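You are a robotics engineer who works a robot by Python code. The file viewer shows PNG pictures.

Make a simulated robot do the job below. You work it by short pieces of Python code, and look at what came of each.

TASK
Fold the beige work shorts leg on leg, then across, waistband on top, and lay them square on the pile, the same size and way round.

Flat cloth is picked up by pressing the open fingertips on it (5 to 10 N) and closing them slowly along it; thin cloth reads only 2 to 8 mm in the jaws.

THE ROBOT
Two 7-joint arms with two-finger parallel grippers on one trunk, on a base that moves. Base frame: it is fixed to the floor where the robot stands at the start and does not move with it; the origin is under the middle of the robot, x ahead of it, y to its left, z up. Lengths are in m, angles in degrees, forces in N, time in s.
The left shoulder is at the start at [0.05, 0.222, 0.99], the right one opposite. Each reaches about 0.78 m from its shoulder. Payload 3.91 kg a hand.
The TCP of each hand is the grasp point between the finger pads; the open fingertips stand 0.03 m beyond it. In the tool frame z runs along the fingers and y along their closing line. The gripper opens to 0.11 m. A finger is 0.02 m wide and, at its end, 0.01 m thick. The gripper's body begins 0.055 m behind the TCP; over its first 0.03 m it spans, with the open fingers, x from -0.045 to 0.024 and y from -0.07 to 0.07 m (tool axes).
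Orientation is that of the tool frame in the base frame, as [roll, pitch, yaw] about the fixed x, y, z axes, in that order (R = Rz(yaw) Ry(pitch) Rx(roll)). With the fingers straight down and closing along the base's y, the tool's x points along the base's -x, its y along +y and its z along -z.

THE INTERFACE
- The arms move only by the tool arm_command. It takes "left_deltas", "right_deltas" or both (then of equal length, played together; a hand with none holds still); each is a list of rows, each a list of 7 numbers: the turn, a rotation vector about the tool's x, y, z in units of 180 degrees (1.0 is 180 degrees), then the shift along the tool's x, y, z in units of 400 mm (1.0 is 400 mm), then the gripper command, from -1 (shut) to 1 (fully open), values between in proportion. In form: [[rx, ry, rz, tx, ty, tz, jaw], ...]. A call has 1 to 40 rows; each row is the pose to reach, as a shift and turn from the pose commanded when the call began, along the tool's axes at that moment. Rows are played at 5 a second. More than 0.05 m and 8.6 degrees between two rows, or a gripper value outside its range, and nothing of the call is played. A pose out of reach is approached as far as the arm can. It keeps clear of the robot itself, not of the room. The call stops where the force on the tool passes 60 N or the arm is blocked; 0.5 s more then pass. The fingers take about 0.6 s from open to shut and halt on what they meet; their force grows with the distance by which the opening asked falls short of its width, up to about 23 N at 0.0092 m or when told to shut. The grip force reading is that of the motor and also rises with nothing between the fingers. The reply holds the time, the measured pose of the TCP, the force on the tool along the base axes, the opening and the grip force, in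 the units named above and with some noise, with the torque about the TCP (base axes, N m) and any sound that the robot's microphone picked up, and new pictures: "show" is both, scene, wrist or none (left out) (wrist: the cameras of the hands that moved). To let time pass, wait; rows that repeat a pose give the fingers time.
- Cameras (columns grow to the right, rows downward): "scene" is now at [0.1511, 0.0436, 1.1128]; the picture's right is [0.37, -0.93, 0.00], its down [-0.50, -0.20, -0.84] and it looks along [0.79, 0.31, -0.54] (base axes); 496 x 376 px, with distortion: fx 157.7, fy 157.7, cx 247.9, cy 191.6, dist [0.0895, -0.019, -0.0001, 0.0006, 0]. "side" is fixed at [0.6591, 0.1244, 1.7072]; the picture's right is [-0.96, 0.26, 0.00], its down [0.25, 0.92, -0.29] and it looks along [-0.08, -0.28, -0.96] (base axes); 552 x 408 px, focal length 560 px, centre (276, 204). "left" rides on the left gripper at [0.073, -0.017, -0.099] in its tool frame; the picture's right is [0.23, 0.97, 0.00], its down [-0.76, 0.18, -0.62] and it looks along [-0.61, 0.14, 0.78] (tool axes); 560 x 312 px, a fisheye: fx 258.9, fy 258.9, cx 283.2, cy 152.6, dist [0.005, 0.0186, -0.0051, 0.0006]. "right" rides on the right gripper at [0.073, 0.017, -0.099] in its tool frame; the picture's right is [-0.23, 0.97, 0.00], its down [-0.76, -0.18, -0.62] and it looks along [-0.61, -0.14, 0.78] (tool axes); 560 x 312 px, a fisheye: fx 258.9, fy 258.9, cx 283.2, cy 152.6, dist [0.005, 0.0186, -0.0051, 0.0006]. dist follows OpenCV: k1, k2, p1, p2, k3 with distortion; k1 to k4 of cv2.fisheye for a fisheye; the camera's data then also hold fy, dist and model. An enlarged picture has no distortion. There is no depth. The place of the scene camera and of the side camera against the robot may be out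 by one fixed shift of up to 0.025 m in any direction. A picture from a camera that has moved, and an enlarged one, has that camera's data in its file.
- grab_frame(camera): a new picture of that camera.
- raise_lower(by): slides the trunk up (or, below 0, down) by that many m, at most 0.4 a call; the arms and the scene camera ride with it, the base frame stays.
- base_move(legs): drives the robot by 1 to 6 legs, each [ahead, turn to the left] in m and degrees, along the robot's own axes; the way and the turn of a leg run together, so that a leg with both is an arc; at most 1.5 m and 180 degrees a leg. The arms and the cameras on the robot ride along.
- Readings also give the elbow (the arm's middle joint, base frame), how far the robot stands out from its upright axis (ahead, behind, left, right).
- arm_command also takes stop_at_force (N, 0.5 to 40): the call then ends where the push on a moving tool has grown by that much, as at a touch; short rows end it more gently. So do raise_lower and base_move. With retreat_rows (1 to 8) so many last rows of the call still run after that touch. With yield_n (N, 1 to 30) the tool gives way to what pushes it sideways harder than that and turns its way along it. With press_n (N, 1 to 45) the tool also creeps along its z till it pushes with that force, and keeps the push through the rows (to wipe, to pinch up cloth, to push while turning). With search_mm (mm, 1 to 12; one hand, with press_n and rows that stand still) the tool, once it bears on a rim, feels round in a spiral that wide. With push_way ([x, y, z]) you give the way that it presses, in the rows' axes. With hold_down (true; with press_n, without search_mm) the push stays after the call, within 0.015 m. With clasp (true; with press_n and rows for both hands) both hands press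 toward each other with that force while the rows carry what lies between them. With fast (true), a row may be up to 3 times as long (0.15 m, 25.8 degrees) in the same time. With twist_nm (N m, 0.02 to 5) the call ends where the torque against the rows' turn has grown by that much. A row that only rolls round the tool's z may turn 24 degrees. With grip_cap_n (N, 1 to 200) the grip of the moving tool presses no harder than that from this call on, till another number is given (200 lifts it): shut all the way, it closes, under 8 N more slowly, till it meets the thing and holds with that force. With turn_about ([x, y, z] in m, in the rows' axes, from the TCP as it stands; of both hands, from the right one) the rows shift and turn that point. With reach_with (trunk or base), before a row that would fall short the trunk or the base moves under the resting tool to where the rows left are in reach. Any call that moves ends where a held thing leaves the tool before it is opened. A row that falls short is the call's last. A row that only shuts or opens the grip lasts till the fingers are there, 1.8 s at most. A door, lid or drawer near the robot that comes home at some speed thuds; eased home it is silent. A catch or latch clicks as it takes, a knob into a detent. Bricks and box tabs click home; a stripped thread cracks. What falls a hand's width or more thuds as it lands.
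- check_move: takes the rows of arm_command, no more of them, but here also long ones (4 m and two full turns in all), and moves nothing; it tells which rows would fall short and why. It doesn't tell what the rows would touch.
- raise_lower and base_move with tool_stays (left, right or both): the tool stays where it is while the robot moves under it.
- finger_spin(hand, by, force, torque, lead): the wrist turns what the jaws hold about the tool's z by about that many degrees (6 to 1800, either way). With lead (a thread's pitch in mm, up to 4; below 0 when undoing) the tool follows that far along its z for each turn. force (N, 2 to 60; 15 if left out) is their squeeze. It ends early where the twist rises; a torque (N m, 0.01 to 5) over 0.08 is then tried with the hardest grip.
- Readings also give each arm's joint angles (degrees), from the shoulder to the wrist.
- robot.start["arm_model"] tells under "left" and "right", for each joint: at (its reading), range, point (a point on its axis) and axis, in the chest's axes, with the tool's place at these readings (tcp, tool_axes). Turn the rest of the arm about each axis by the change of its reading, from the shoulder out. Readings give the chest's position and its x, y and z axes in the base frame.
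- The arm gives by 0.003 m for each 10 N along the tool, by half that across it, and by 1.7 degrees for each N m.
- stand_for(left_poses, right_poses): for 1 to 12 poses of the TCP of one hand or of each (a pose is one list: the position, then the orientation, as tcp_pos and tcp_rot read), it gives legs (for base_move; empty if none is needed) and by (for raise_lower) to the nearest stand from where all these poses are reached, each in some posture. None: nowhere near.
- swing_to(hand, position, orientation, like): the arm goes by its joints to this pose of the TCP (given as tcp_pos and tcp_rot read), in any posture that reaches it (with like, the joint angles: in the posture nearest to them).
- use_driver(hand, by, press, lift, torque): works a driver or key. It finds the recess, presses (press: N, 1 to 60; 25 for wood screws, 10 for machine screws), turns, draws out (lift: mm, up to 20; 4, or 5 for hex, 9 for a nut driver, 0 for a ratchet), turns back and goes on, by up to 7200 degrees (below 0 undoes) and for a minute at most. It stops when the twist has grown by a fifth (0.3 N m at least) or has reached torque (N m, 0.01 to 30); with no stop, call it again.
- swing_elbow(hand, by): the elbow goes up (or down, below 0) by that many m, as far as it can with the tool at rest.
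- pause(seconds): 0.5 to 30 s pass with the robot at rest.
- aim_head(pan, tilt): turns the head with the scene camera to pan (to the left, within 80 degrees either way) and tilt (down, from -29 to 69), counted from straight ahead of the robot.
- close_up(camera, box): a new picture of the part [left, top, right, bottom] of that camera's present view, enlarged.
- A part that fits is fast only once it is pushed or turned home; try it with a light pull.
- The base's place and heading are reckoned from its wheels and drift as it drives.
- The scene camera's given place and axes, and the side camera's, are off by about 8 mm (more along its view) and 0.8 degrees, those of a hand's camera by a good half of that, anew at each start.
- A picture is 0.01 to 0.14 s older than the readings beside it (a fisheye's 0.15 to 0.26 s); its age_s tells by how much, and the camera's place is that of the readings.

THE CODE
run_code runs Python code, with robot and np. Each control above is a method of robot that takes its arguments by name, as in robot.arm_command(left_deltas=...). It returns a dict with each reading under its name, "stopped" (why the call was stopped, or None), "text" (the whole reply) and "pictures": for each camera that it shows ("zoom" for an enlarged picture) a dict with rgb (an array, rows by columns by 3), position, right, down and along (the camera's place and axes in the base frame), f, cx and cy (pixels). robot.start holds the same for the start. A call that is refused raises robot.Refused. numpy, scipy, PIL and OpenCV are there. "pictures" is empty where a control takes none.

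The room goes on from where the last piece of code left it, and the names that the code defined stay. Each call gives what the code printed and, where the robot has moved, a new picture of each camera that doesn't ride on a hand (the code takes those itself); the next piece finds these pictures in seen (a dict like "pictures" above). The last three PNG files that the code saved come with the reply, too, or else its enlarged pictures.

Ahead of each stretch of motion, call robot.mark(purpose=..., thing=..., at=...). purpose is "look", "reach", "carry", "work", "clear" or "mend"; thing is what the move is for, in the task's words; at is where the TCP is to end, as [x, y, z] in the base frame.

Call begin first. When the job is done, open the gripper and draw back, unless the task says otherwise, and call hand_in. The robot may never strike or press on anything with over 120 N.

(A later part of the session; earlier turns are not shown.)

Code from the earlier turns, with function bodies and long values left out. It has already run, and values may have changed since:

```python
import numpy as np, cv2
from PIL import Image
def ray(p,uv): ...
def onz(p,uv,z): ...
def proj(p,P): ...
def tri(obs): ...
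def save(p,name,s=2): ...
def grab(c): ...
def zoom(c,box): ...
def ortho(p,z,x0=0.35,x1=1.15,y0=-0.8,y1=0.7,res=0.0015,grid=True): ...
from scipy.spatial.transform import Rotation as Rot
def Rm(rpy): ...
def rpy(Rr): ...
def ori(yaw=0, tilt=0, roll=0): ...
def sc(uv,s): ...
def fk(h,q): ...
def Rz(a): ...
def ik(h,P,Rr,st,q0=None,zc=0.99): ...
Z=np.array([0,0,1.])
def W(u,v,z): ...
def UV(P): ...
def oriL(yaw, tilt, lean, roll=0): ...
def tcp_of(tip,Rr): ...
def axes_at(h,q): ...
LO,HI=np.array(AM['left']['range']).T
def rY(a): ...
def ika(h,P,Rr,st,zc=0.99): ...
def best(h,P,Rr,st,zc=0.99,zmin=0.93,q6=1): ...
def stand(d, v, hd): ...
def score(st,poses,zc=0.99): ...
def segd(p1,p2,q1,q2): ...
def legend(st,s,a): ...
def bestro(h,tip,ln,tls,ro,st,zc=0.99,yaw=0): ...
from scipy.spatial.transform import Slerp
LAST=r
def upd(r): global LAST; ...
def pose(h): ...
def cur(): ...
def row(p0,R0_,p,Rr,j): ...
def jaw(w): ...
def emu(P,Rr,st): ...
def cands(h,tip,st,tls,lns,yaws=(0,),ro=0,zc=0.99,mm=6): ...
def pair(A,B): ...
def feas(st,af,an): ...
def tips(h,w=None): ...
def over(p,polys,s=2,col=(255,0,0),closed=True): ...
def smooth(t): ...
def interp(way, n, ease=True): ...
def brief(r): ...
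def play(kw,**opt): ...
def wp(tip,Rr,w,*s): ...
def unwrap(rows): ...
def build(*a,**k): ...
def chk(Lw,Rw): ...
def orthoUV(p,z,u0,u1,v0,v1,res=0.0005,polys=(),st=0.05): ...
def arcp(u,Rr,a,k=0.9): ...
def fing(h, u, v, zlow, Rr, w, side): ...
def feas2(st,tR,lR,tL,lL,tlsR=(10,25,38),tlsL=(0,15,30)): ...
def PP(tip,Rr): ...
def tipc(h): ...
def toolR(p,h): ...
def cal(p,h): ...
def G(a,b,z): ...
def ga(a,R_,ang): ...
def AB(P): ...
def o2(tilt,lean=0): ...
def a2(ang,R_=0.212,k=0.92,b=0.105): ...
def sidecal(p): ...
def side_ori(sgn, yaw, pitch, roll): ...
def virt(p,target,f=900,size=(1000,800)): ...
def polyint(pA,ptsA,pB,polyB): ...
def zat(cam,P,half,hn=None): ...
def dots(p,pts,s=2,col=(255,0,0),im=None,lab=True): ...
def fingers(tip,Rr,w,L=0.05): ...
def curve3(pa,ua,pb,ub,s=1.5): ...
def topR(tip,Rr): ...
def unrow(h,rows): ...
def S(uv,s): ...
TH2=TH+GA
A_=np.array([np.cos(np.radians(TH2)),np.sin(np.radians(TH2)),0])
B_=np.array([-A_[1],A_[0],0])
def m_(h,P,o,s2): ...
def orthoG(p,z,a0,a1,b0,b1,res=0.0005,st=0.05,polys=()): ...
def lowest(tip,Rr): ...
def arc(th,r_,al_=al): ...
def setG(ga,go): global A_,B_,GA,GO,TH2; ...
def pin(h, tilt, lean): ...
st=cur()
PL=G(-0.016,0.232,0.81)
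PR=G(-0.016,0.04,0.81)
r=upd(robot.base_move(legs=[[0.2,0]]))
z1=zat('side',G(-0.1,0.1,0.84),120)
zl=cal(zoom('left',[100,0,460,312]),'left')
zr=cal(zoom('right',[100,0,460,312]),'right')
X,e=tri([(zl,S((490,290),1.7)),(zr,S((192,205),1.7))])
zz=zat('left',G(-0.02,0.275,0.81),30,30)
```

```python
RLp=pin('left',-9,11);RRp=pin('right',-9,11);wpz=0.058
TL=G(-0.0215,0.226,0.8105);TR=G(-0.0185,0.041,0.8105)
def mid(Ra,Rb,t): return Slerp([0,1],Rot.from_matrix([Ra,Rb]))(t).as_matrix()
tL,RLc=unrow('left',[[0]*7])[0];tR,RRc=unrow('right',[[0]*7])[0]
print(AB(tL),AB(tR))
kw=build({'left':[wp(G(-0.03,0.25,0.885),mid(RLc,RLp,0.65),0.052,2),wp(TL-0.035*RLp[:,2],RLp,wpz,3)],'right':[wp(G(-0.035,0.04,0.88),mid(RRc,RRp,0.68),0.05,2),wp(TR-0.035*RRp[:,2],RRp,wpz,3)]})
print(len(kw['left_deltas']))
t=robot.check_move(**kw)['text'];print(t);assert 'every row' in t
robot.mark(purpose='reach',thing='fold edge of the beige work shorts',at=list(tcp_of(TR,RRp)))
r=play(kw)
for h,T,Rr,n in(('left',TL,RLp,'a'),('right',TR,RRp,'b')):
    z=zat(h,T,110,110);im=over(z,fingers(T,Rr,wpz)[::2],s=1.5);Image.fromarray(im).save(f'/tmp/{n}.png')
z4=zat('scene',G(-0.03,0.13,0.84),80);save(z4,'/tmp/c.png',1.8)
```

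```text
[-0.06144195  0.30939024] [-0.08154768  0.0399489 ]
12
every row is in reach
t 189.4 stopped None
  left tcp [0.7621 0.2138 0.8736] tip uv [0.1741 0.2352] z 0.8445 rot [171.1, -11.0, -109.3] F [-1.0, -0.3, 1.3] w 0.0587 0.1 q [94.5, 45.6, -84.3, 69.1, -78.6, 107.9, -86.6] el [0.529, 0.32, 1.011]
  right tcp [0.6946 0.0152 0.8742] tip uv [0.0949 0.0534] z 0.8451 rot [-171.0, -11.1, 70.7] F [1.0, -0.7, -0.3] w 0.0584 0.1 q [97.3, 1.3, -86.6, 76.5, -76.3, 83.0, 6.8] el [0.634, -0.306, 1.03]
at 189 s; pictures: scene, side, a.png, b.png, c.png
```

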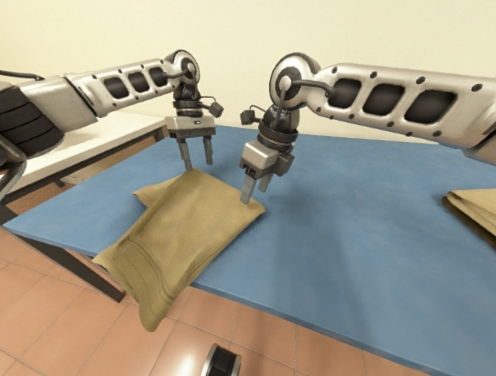

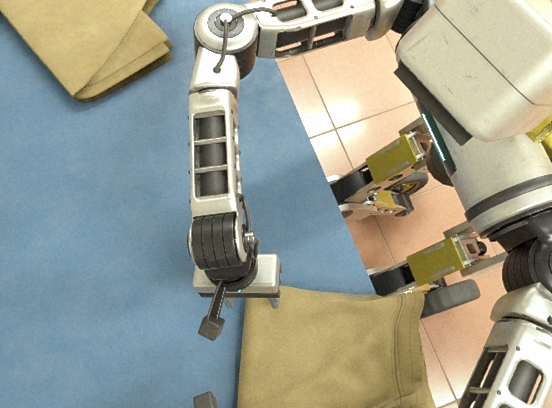

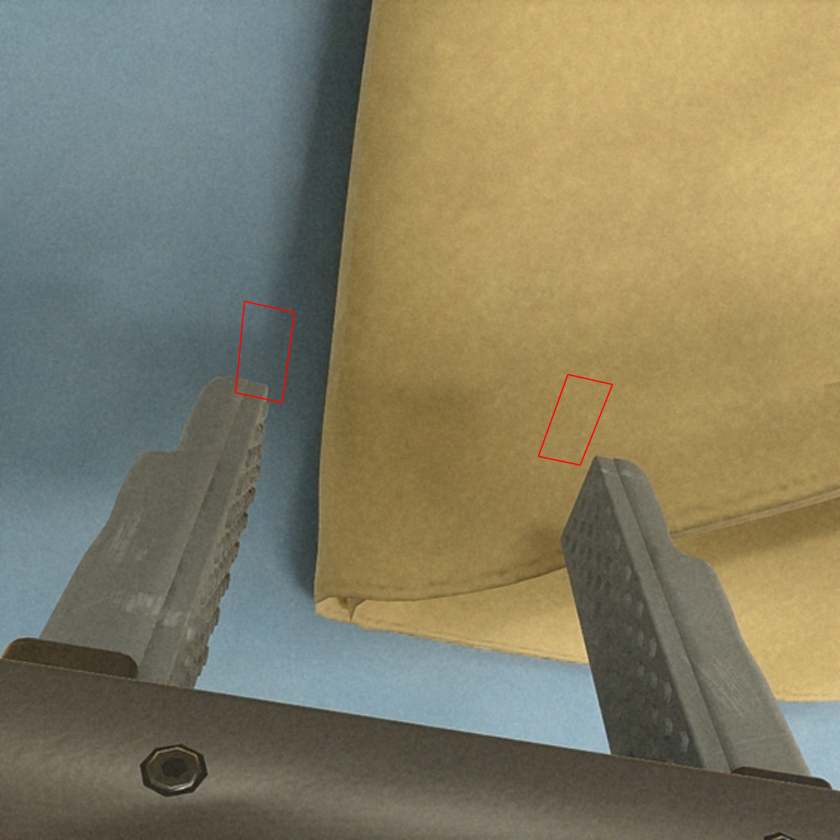

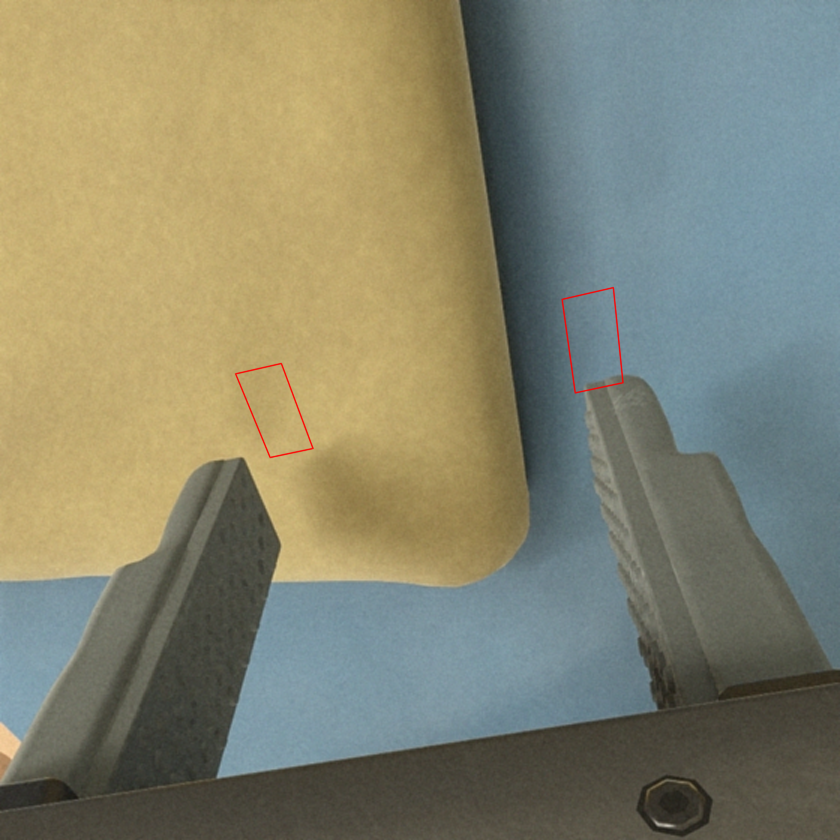

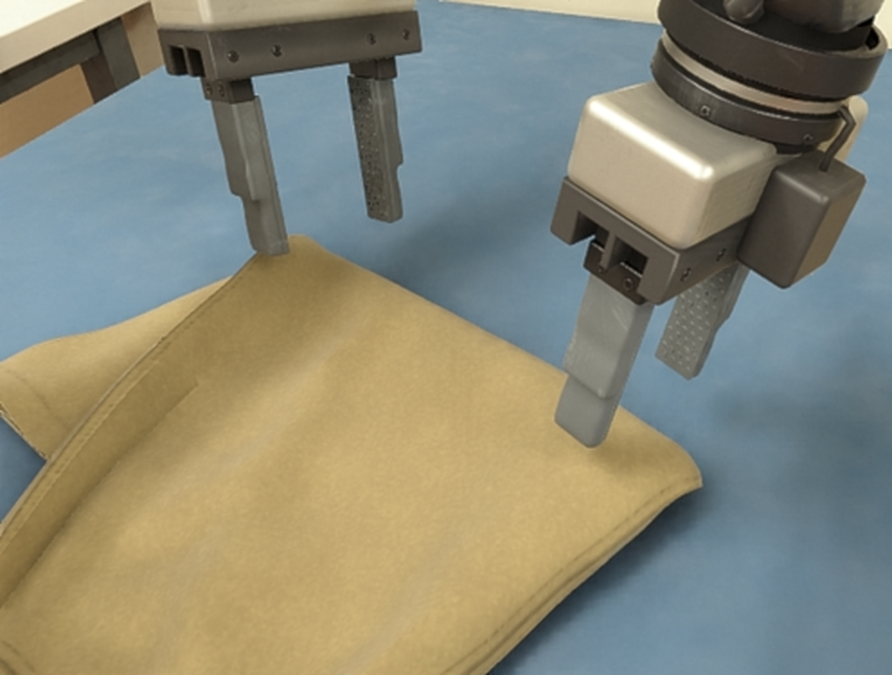

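```python
FL0=np.array(LAST['left_force']);FR0=np.array(LAST['right_force'])
kw=build({'left':[wp(TL+0.001*Z,RLp,wpz)],'right':[wp(TR+0.001*Z-0.002*A_,RRp,wpz)]},n=4)
r=play(kw)
print(np.array(r['left_force'])-FL0,np.array(r['right_force'])-FR0)
for h,T,Rr,n in(('left',TL,RLp,'a'),('right',TR,RRp,'b')):
    z=zat(h,T,110,110);save(z,f'/tmp/{n}.png',1.3)
z4=zat('scene',G(-0.03,0.13,0.83),70);save(z4,'/tmp/c.png',1.8)
```

```text
t 190.8 stopped None
  left tcp [0.7539 0.2102 0.8404] tip uv [0.1657 0.2324] z 0.8113 rot [171.1, -10.9, -109.3] F [-0.4, 1.4, 1.0] w 0.0587 0.1 q [90.8, 47.7, -84.8, 73.6, -79.4, 103.8, -85.1] el [0.522, 0.328, 0.996]
  right tcp [0.6904 0.0237 0.8398] tip uv [0.0914 0.0622] z 0.8107 rot [-171.0, -11.1, 70.7] F [0.3, 0.2, 0.3] w 0.0582 0.0 q [94.1, 0.2, -89.0, 76.9, -78.9, 79.7, 7.5] el [0.635, -0.3, 1.013]
[ 0.6  1.7 -0.3] [-0.7  0.9  0.6]
at 191 s; pictures: scene, side, a.png, b.png, c.png
```

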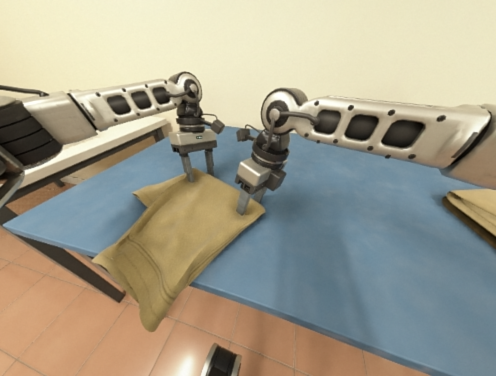

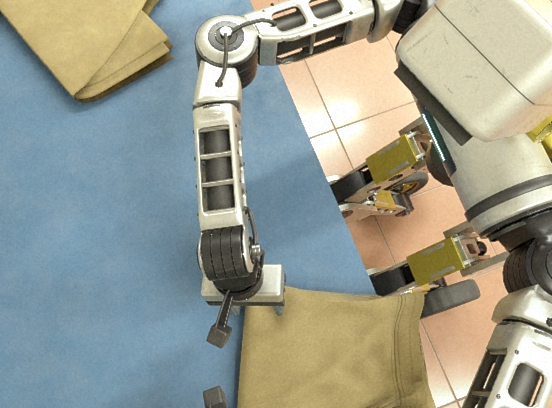

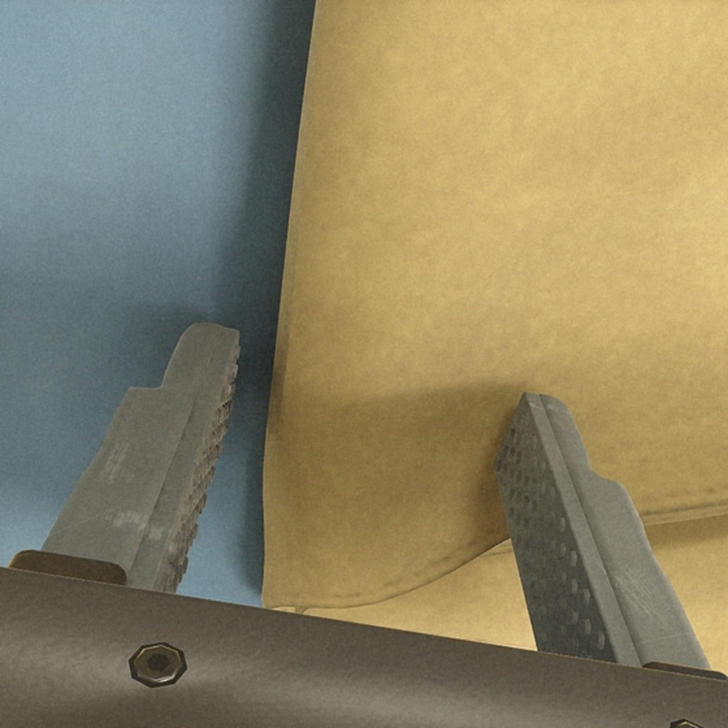

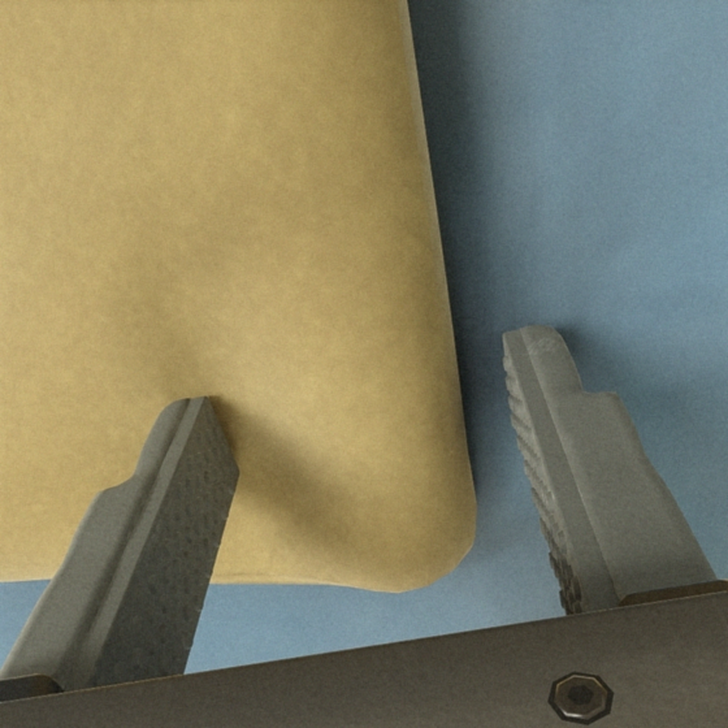

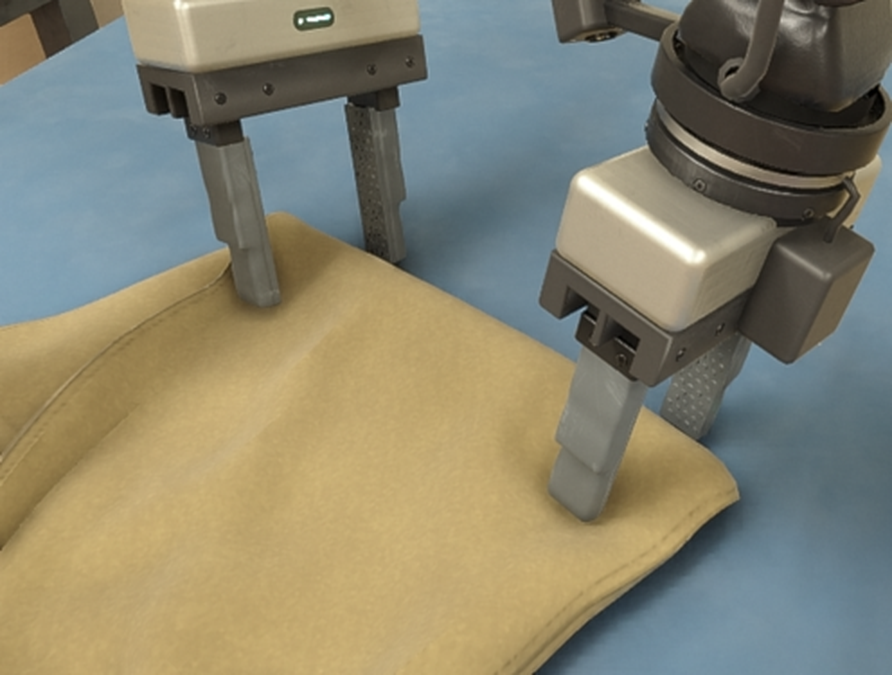

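```python
kw={}
for h in('left','right'):
    p0,r0=pose(h);tip=p0+0.03*r0[:,2];Rn=pin(h,-6,11);yn=Rn[:,1]*np.sign(Rn[:,1]@A_)  # toward the far finger
    yh=yn-Z*(yn@Z)*0.0
    rows=[]
    for k in(1,2,3): 
        Rk=mid(r0,Rn,min(1,k/2));rows.append(row(p0,r0,tcp_of(tip-0.002*Z*min(1,k/2),Rk),Rk,jaw(wpz)))
    ws=np.linspace(wpz,0.014,9)[1:]
    for w in ws: rows.append(row(p0,r0,tcp_of(tip-0.002*Z-yh*(wpz-w)/2,Rn),Rn,jaw(w)))
    rows.append(rows[-1][:6]+[-1])
    kw[h+'_deltas']=rows
robot.mark(purpose='reach',thing='fold edge of the beige work shorts',at=list(tcp_of(TR-0.022*A_,RRp)))
r=play(kw,press_n=6)
for h,T,Rr,n in(('left',TL,RLp,'a'),('right',TR,RRp,'b')):
    z=zat(h,T-0.02*A_,110,110);save(z,f'/tmp/{n}.png',1.5)
z4=zat('scene',G(-0.05,0.13,0.83),70);save(z4,'/tmp/c.png',1.8)
```

```text
t 194.1 stopped None
  left tcp [0.7317 0.2165 0.8418] tip uv [0.1455 0.2395] z 0.8125 rot [174.3, -11.5, -109.0] F [0.4, -5.1, 8.9] w 0.0102 20.7 q [89.9, 54.4, -83.2, 82.5, -78.7, 101.0, -82.5] el [0.495, 0.35, 0.993]
  right tcp [0.6679 0.0327 0.8395] tip uv [0.0713 0.0726] z 0.8102 rot [-174.2, -11.4, 71.1] F [3.8, 0.1, 7.0] w 0.0111 23.2 q [95.5, -0.9, -90.2, 82.1, -81.7, 78.1, 13.9] el [0.634, -0.294, 1.02]
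at 195 s; pictures: scene, side, a.png, b.png, c.png
```

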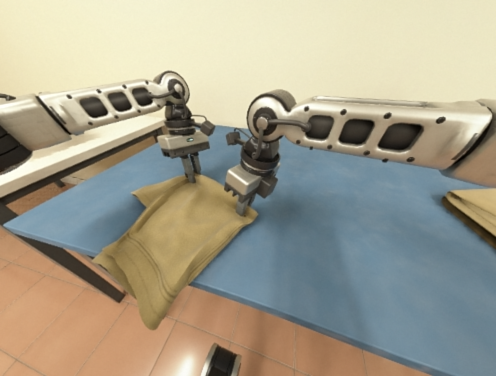

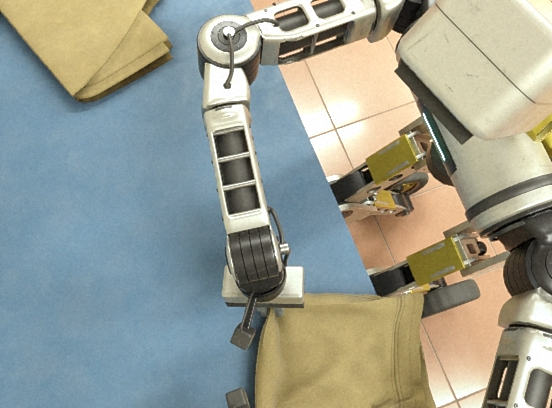

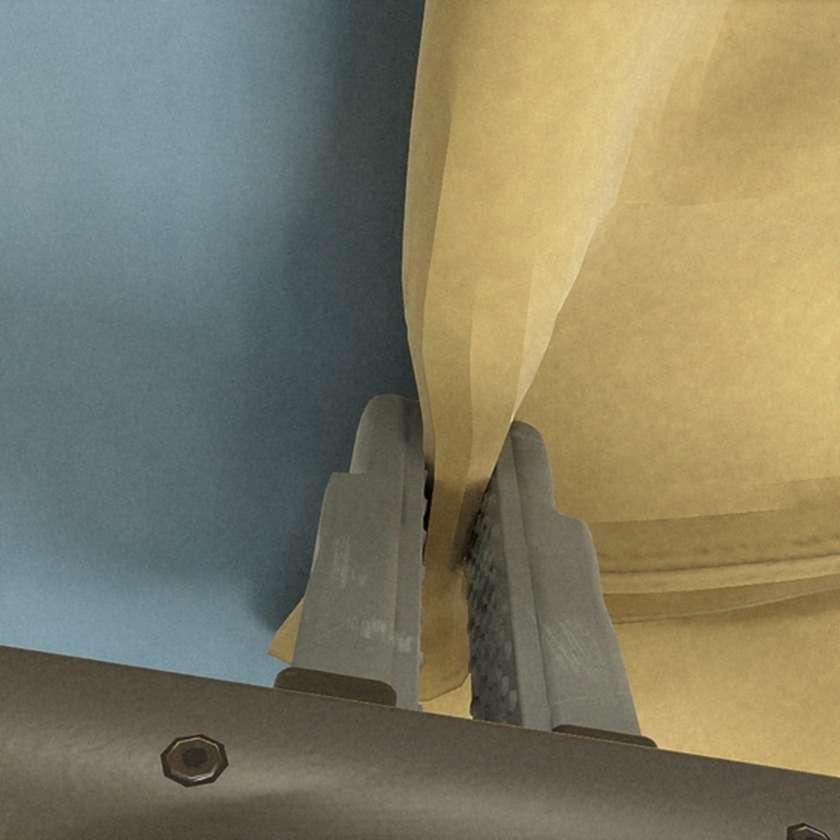

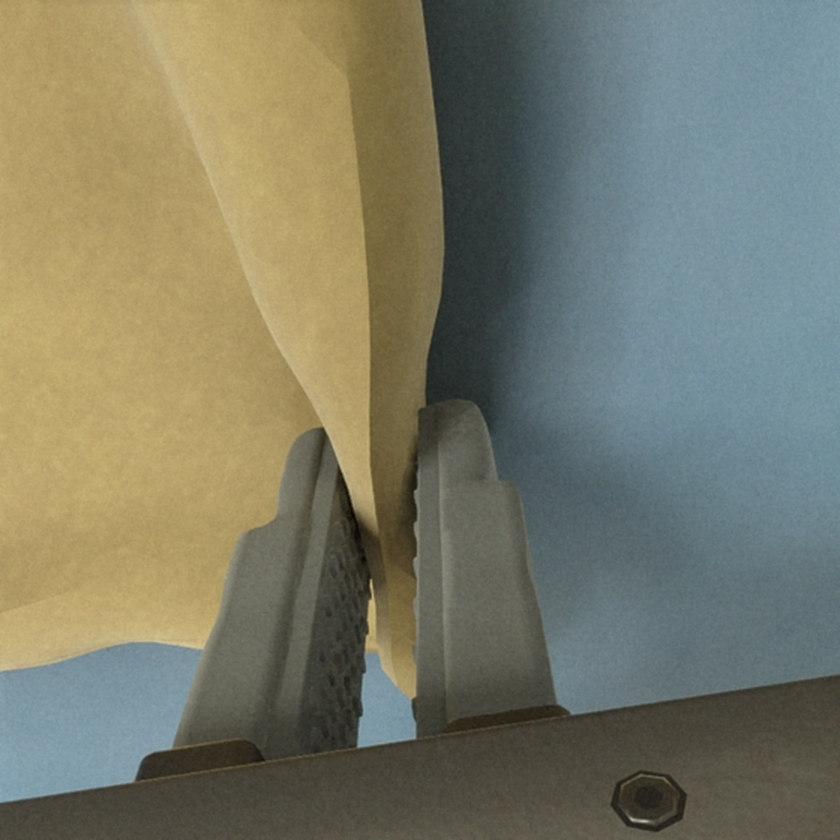

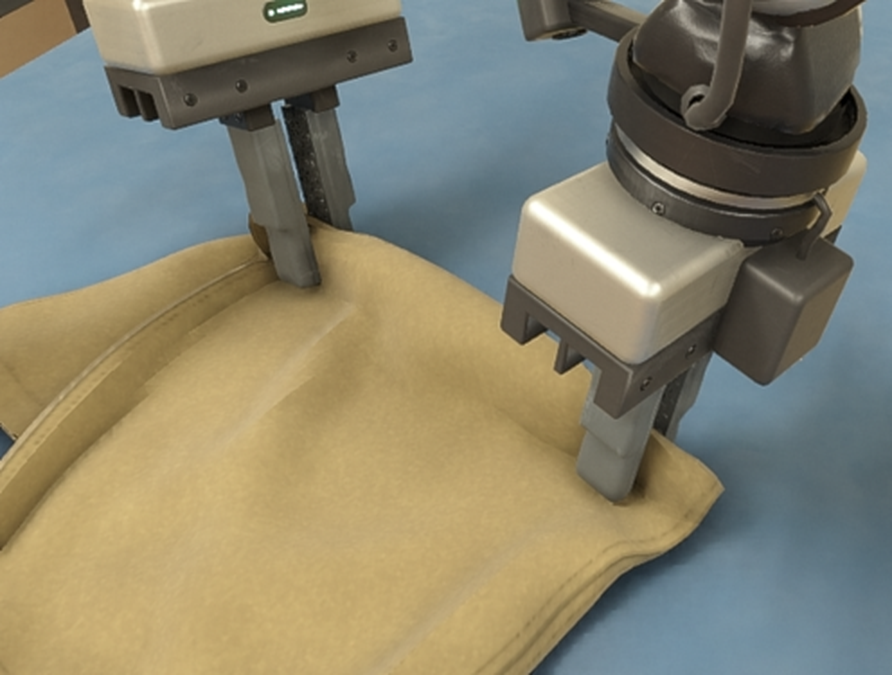

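```python
print(LO,HI)
PO=np.array([1.014,-0.656,0]);PT=25.0
def PP(a,b,z):
    c_,s_=np.cos(np.radians(PT)),np.sin(np.radians(PT));return PO+[a*c_-b*s_,a*s_+b*c_,z]
def pinP(h,tilt,lean,yaw=0):
    s=1 if h=='left' else -1
    return oriL(PT+yaw,tilt,s*lean,-s*90)
tL,RLc=unrow('left',[[0]*7])[0];tR,RRc=unrow('right',[[0]*7])[0];print(AB(tL),AB(tR),np.linalg.norm(tL-tR))
import itertools
res=[]
for d,v,hd,zc,te in itertools.product((0.19,0.22),(-0.42,-0.48,-0.54,-0.6),(5,15,25),(1.14,1.24),(0,12)):
    s2=stand(d,v,hd);ms=[]
    for h,b in(('left',0.224),('right',0.043)):
        for a,z,ti in((-0.27,1.11,20),(-0.028,0.848,te)):
            Rr=pinP(h,ti,11);ms.append(int(best(h,tcp_of(PP(a,b,z),Rr),Rr,s2,zc=zc)[0]))
    res.append((min(ms),d,v,hd,zc,te,ms))
res.sort(reverse=True)
for x in res[:12]: print(x)
print([x for x in res if x[5]==0][:6])
```

```text
[ -66.  -23. -147.    2. -164. -115. -172.] [170. 147. 147. 144. 164. 115. 172.]
[-0.04319453  0.22466923] [-0.04310379  0.0419564 ] 0.182727393433358
(19, 0.22, -0.42, 5, 1.14, 12, [19, 26, 22, 23])
(19, 0.22, -0.48, 5, 1.14, 12, [25, 36, 19, 23])
(16, 0.22, -0.54, 5, 1.14, 12, [16, 46, 17, 18])
(16, 0.19, -0.42, 5, 1.14, 12, [19, 29, 16, 40])
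(12, 0.22, -0.48, 15, 1.14, 12, [22, 19, 12, 44])
(12, 0.19, -0.48, 5, 1.14, 12, [21, 40, 12, 40])
(11, 0.19, -0.42, 15, 1.14, 12, [11, 13, 11, 49])
(11, 0.19, -0.42, 5, 1.14, 0, [19, 27, 16, 11])
(11, 0.19, -0.54, 5, 1.14, 12, [11, 47, 11, 37])
(10, 0.22, -0.54, 15, 1.14, 12, [23, 29, 10, 42])
(10, 0.22, -0.54, 15, 1.14, 0, [23, 21, 10, 12])
(10, 0.22, -0.6, 15, 1.14, 12, [15, 37, 10, 36])
[(11, 0.19, -0.42, 5, 1.14, 0, [19, 27, 16, 11]), (10, 0.22, -0.54, 15, 1.14, 0, [23, 21, 10, 12]), (10, 0.19, -0.48, 5, 1.14, 0, [21, 37, 12, 10]), (9, 0.22, -0.48, 15, 1.14, 0, [22, 9, 12, 19]), (7, 0.19, -0.42, 15, 1.14, 0, [11, 7, 11, 38]), (6, 0.19, -0.48, 15, 1.14, 0, [22, 19, 6, 38])]
at 195 s; pictures: none, as the robot has not moved
```

```python
kw=build({'left':[wp(G(-0.046,0.2215,0.835),pin('left',-3,11),0,1),wp(G(-0.065,0.2215,0.895),pin('left',6,11),0,3)],'right':[wp(G(-0.046,0.0425,0.834),pin('right',-3,11),0,1),wp(G(-0.065,0.0425,0.895),pin('right',6,11),0,3)]},n=6)
t=robot.check_move(**kw)['text'];print(t);assert 'every row' in t
robot.mark(purpose='carry',thing='folded beige work shorts',at=list(tcp_of(PP(-0.028,0.043,0.848),pinP('right',0,11))))
r=play(kw)
for h,n in(('left','a'),('right','b')):
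    z=cal(zoom(h,[110,20,450,312]),h);save(z,f'/tmp/{n}.png',1.4)
z4=zat('scene',G(-0.11,0.1,0.85),110);save(z4,'/tmp/c.png',2)
```

```text
every row is in reach
t 199.7 stopped None
  left tcp [0.7039 0.2231 0.9195] tip uv [0.1238 0.2466] z 0.8901 rot [-174.7, -10.5, -109.3] F [-2.1, -0.2, -0.5] w 0.0091 18.6 q [95.9, 64.0, -76.2, 94.9, -76.0, 101.5, -77.1] el [0.451, 0.377, 1.011]
  right tcp [0.6419 0.0433 0.9204] tip uv [0.0516 0.0824] z 0.8910 rot [174.2, -10.4, 70.7] F [0.7, -1.0, -2.1] w 0.0092 20.6 q [108.3, -5.6, -86.6, 85.0, -81.5, 85.9, 24.4] el [0.616, -0.271, 1.085]
at 200 s; pictures: scene, side, a.png, b.png, c.png
```

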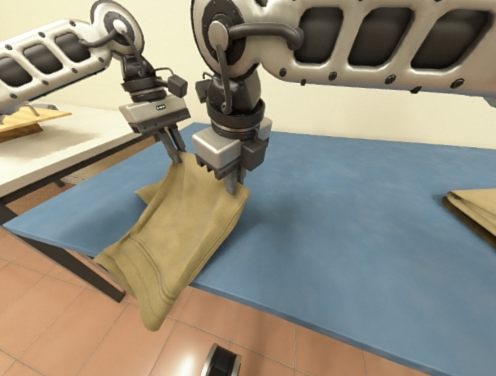

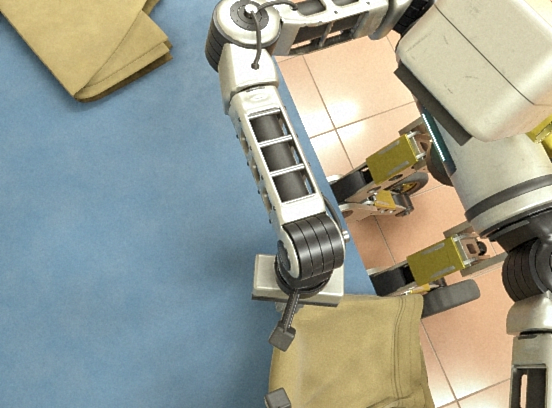

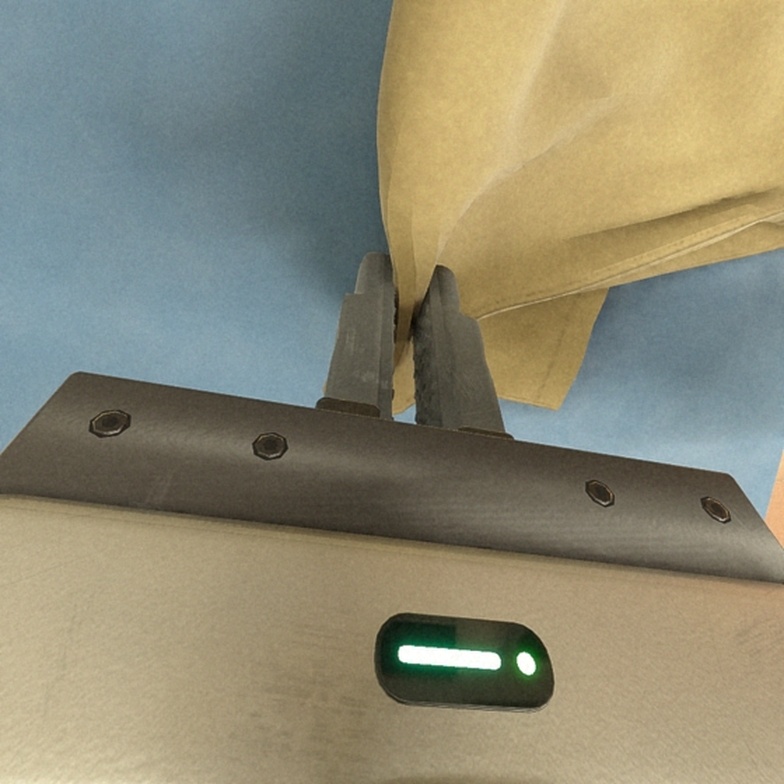

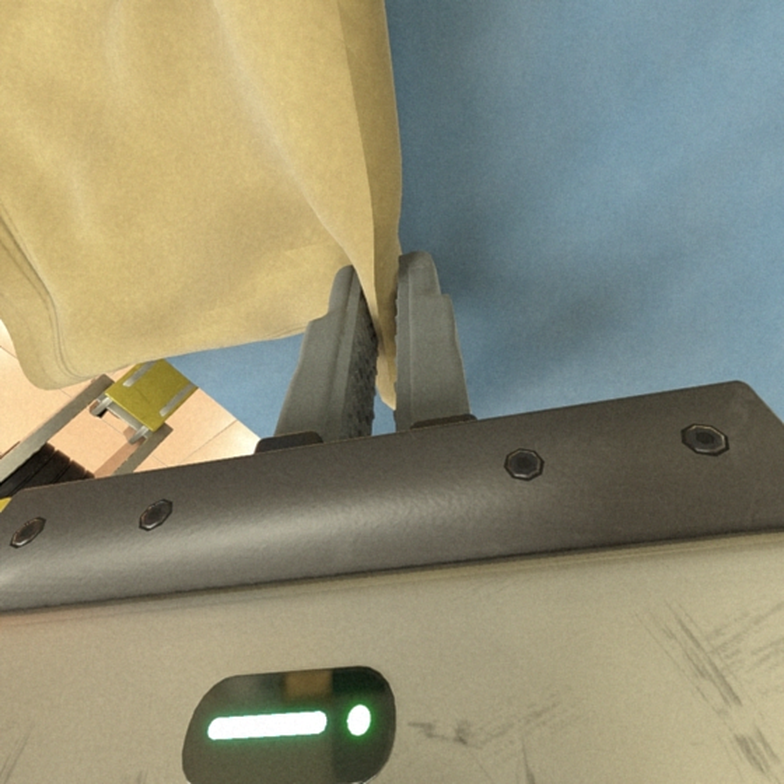

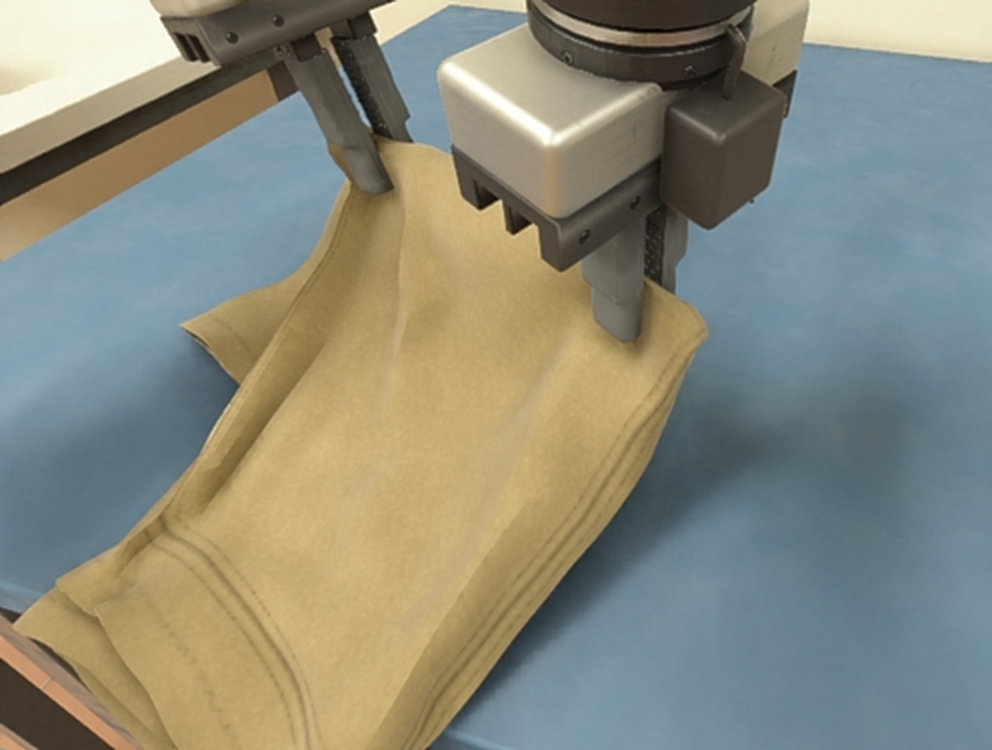

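```python
SP=stand(0.215,-0.50,11)
print(SP)
r=upd(robot.raise_lower(by=0.15));brief(r)
car={}
for h,b in(('left',0.2225),('right',0.0435)):
    Rr=pinP(h,20,11);P,Re=emu(PP(-0.275,b,1.105),Rr,SP);car[h]=(P,Re);print(h,P.round(3),AB(P).round(3),best(h,tcp_of(PP(-0.275,b,1.105),Rr),Rr,SP,zc=1.14))
z4=zat('scene',G(-0.11,0.1,0.92),120);save(z4,'/tmp/c.png',2)
```

```text
(np.float64(0.32695419242481527), np.float64(-0.5638559838044285), 11)
t 202.3 stopped None
  left tcp [0.7048 0.2231 1.0684] tip uv [0.1247 0.2465] z 1.0390 rot [-174.7, -10.5, -109.3] F [-0.9, 0.6, -2.1] w 0.0091 18.6 q [97.4, 64.0, -78.0, 94.7, -75.5, 100.9, -77.4] el [0.451, 0.376, 1.163]
  right tcp [0.6427 0.0436 1.0686] tip uv [0.0524 0.0826] z 1.0392 rot [174.2, -10.4, 70.7] F [0.3, -1.5, -0.6] w 0.0092 20.7 q [108.4, -5.6, -86.7, 84.9, -81.4, 85.7, 24.3] el [0.616, -0.27, 1.234]
left [ 0.618 -0.165  1.105] [-0.022 -0.167] (np.float64(25.013795641830825), array([124.,   6., -85., 107., -78.,  87.,  29.]), array([ 0.57, -0.28,  1.31]))
right [ 0.671 -0.336  1.105] [ 0.084 -0.311] (np.float64(11.305232805880735), array([ 147.,   71., -118.,  121.,  -65.,   82.,  -54.]), array([ 0.54, -1.03,  1.23]))
at 202 s; pictures: scene, side, c.png
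```

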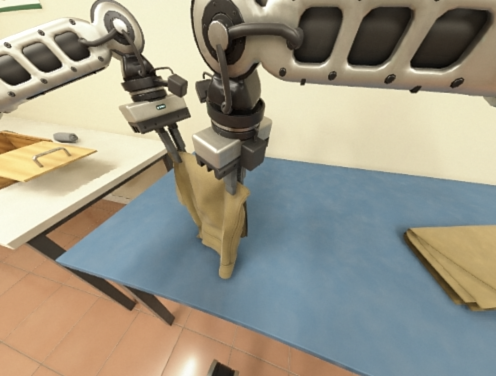

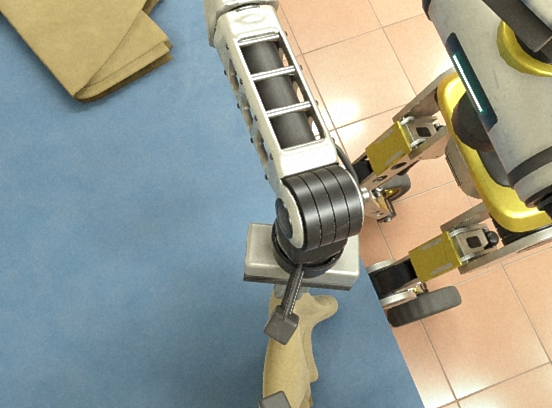

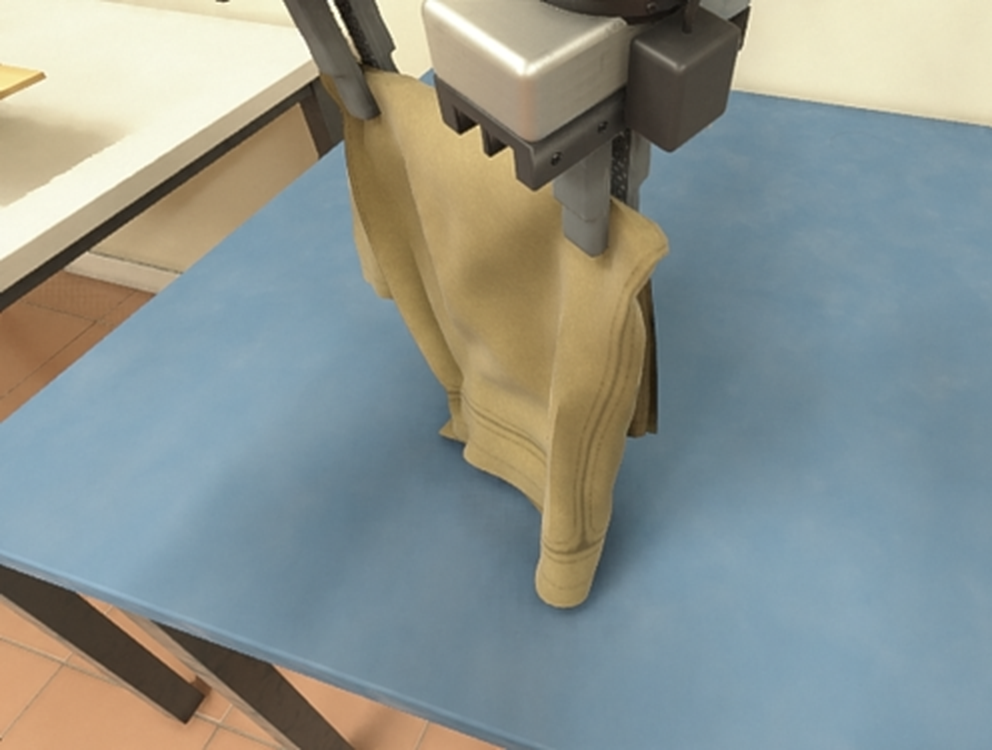

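```python
from scipy.interpolate import PchipInterpolator
def duo(keys,n,jw=-1,ease=True):
    # keys: (s, x, y, z, yaw, tilt, dist, lean); the first key is the present state
    K=np.array(keys,float);t=np.arange(1,n+1)/n
    if ease: t=0.6*t+0.4*smooth(t)
    Q=PchipInterpolator(K[:,0]/K[-1,0],K[:,1:])(np.clip(t,0,1));kw={}
    for h,s in(('left',1),('right',-1)):
        p0,r0=pose(h);rows=[]
        for x,y,z,yaw,tilt,d,lean in Q:
            Rr=oriL(yaw,tilt,s*lean,-s*90);tip=np.array([x,y,z])+s*d/2*np.array([-np.sin(np.radians(yaw)),np.cos(np.radians(yaw)),0])
            rows.append(row(p0,r0,tcp_of(tip,Rr),Rr,jw))
        kw[h+'_deltas']=unwrap(rows)
    return kw
def now_():
    tL=unrow('left',[[0]*7])[0][0];tR=unrow('right',[[0]*7])[0][0];c=(tL+tR)/2;d=tL-tR
    return c,np.degrees(np.arctan2(-d[0],d[1])),np.linalg.norm(d)
c,yw,d=now_();print(c,yw,d,TH2)
ce=(car['left'][0]+car['right'][0])/2;dd=car['left'][0]-car['right'][0];ye=np.degrees(np.arctan2(-dd[0],dd[1]));print(ce,ye)
keys=[(0,*c,yw,6,d,11),(1.2,c[0]-0.005,c[1]-0.02,1.085,yw+2,9,0.179,11),(3.3,0.65,-0.03,1.11,(yw+ye)/2-2,15,0.179,11),(6,ce[0],ce[1],1.11,ye,20,0.179,11)]
kw=duo(keys,18)
t=robot.check_move(**kw)['text'];print(t);assert 'every row' in t
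r=play(kw)
z4=zat('scene',ce-0.12*Z,130);save(z4,'/tmp/c.png',2)
```

```text
[0.67647912 0.13236469 1.03913619] -18.987184555450362 0.17910847072564798 -19.2
[ 0.64456631 -0.25037926  1.105     ] 16.99999999999998
every row is in reach
t 208.2 stopped None
  left tcp [ 0.6067 -0.1629  1.1395] tip uv [ 0.0056 -0.1271] z 1.1119 rot [-159.8, -11.4, -73.1] F [-0.4, 1.7, -0.4] w 0.0085 17.6 q [120.1, 6.4, -80.6, 107.2, -80.7, 92.1, 29.2] el [0.573, 0.137, 1.292]
  right tcp [ 0.6619 -0.3447  1.1392] tip uv [ 0.043  -0.3022] z 1.1115 rot [160.0, -11.0, 106.8] F [1.0, -1.5, -2.4] w 0.009 20.0 q [103.2, 70.7, -67.0, 120.0, -71.9, 95.5, -47.5] el [0.464, -0.602, 1.174]
at 208 s; pictures: scene, side, c.png
```

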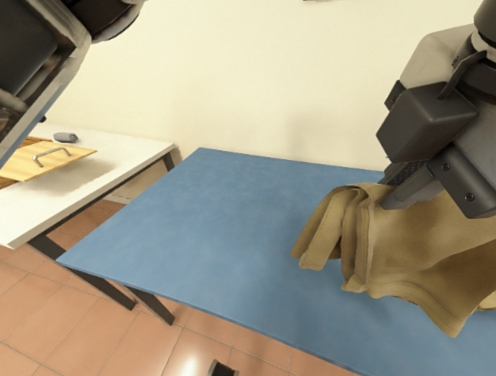

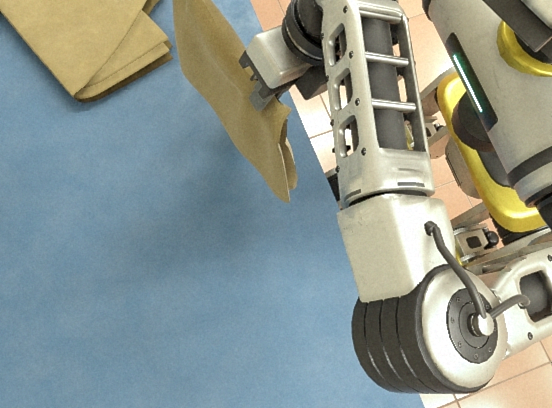

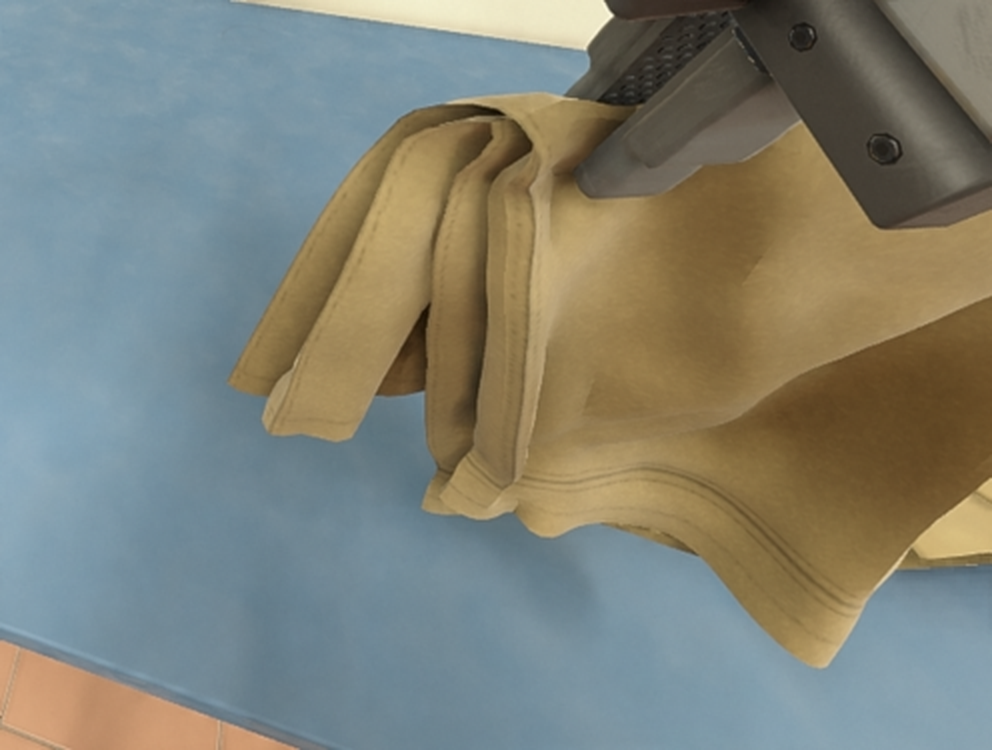

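```python
pr=cal(grab('right'),'right');pl=cal(grab('left'),'left')
gr=[[W(u,v,0) for v in np.linspace(-1.2,0.6,40)] for u in(-0.3,-0.6,-0.9,-1.2)]+[[W(u,v,0) for u in np.linspace(-1.2,0,40)] for v in(0,-0.3,-0.6,-0.9)]
Image.fromarray(over(pr,[np.array(g) for g in gr],s=2,closed=False)).save('/tmp/a.png')
Image.fromarray(over(pl,[np.array(g) for g in gr],s=2,closed=False)).save('/tmp/b.png')
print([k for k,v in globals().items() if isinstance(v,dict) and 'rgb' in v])
```

```text
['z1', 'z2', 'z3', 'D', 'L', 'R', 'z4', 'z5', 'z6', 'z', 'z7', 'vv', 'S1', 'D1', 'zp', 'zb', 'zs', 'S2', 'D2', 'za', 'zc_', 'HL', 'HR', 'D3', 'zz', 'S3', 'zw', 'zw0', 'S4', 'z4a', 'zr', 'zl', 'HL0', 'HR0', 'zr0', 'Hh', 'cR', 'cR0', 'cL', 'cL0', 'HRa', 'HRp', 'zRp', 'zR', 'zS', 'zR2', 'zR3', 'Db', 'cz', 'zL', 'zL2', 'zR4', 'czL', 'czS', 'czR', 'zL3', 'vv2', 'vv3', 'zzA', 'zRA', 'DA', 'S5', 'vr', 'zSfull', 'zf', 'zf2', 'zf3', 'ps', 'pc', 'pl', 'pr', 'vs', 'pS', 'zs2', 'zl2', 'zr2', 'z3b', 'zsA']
at 210 s; pictures: a.png, b.png
```

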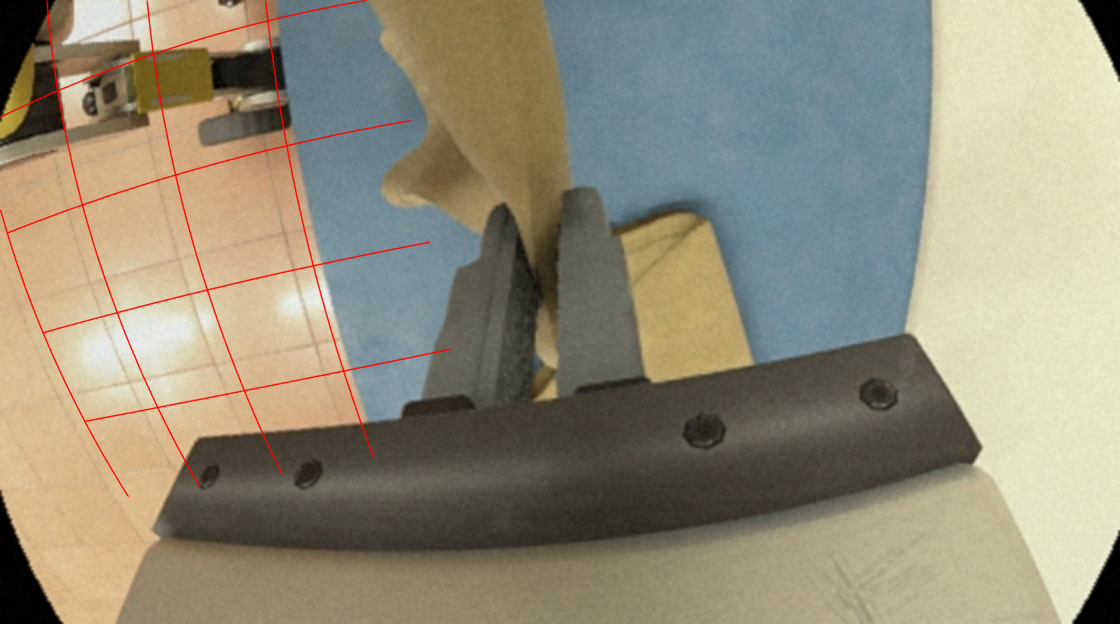

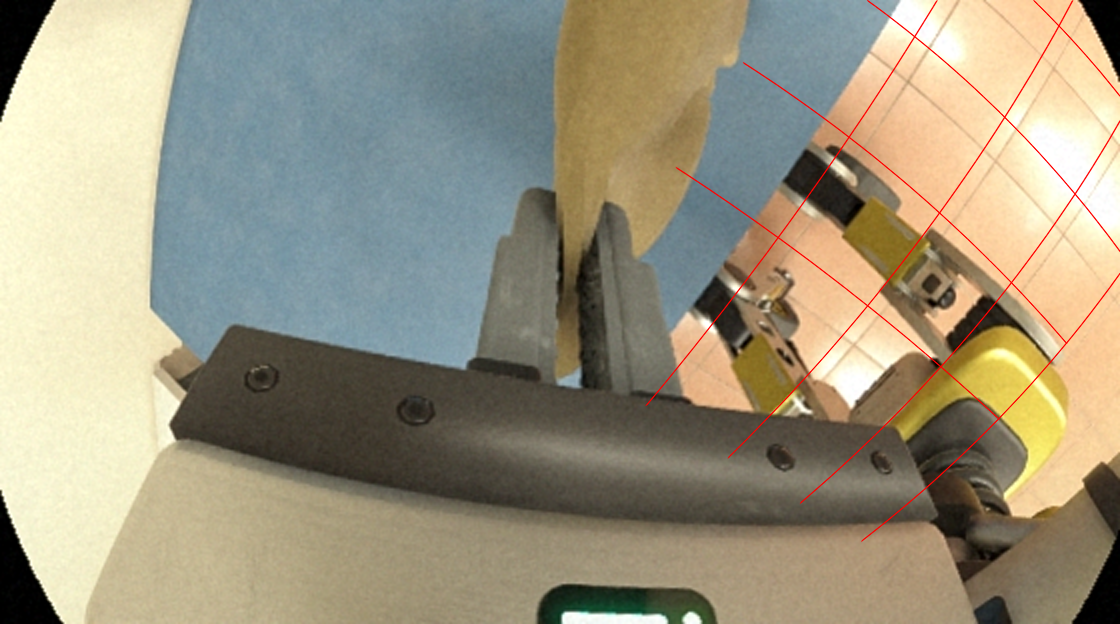

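```python
from scipy.optimize import least_squares
st=cur()
def run(x):
    legs=[(-x[0],-22),(0.12,x[1]),(x[2],0),(0.2,SP[2]-st[2]+22-x[1])];s_=st;tr=[]
    for l in legs: s_=legend(s_,*l);tr.append(s_)
    return legs,tr
sol=least_squares(lambda x:[run(x)[1][-1][0]-SP[0],run(x)[1][-1][1]-SP[1],0.002*(x[1]+46)],[0.3,-46,0.35])
legs,tr=run(sol.x);print(legs,[(UV(np.array([s_[0],s_[1],0])).round(2).tolist(),round(s_[2],1)) for s_ in tr])
legs=[[round(float(a),3),round(float(b),1)] for a,b in legs]
robot.mark(purpose='carry',thing='folded beige work shorts',at=list(tcp_of(PP(-0.275,0.0435,1.11),pinP('right',20,11))))
r=upd(robot.base_move(legs=legs));brief(r);print(cur(),SP)
pr=cal(grab('right'),'right');pl=cal(grab('left'),'left')
pile=np.array([PP(0,0,0.832),PP(0,0.275,0.832),PP(-0.27,0.19,0.832),PP(-0.27,0,0.832)])
Image.fromarray(over(pr,[pile],s=2)).save('/tmp/a.png');Image.fromarray(over(pl,[pile],s=2)).save('/tmp/b.png')
```

```text
[(np.float64(-0.3695970677753358), -22), (0.12, np.float64(-46.0)), (np.float64(0.37761522802219755), 0), (0.2, np.float64(76.0))] [([-0.69, 0.04], -19.0), ([-0.61, -0.05], np.float64(-65.0)), ([-0.48, -0.4], np.float64(-65.0)), ([-0.32, -0.5], np.float64(11.0))]
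t 220.1 stopped None
  left tcp [ 0.6689 -0.5847  1.1393] tip uv [ 0.0325 -0.5513] z 1.1117 rot [-159.9, -11.3, -66.3] F [-0.1, 0.2, 0.3] w 0.0083 16.4 q [120.1, 6.2, -80.7, 107.0, -80.7, 92.2, 29.5] el [0.602, -0.291, 1.292]
  right tcp [ 0.7434 -0.7584  1.139 ] tip uv [ 0.0887 -0.7203] z 1.1113 rot [160.0, -11.0, 113.6] F [0.6, -0.9, -2.2] w 0.0085 18.9 q [103.1, 70.6, -66.9, 119.9, -71.9, 95.5, -47.9] el [0.576, -1.036, 1.174]
(0.3361, -0.573, 9.0) (np.float64(0.32695419242481527), np.float64(-0.5638559838044285), 11)
at 220 s; pictures: scene, side, a.png, b.png
```

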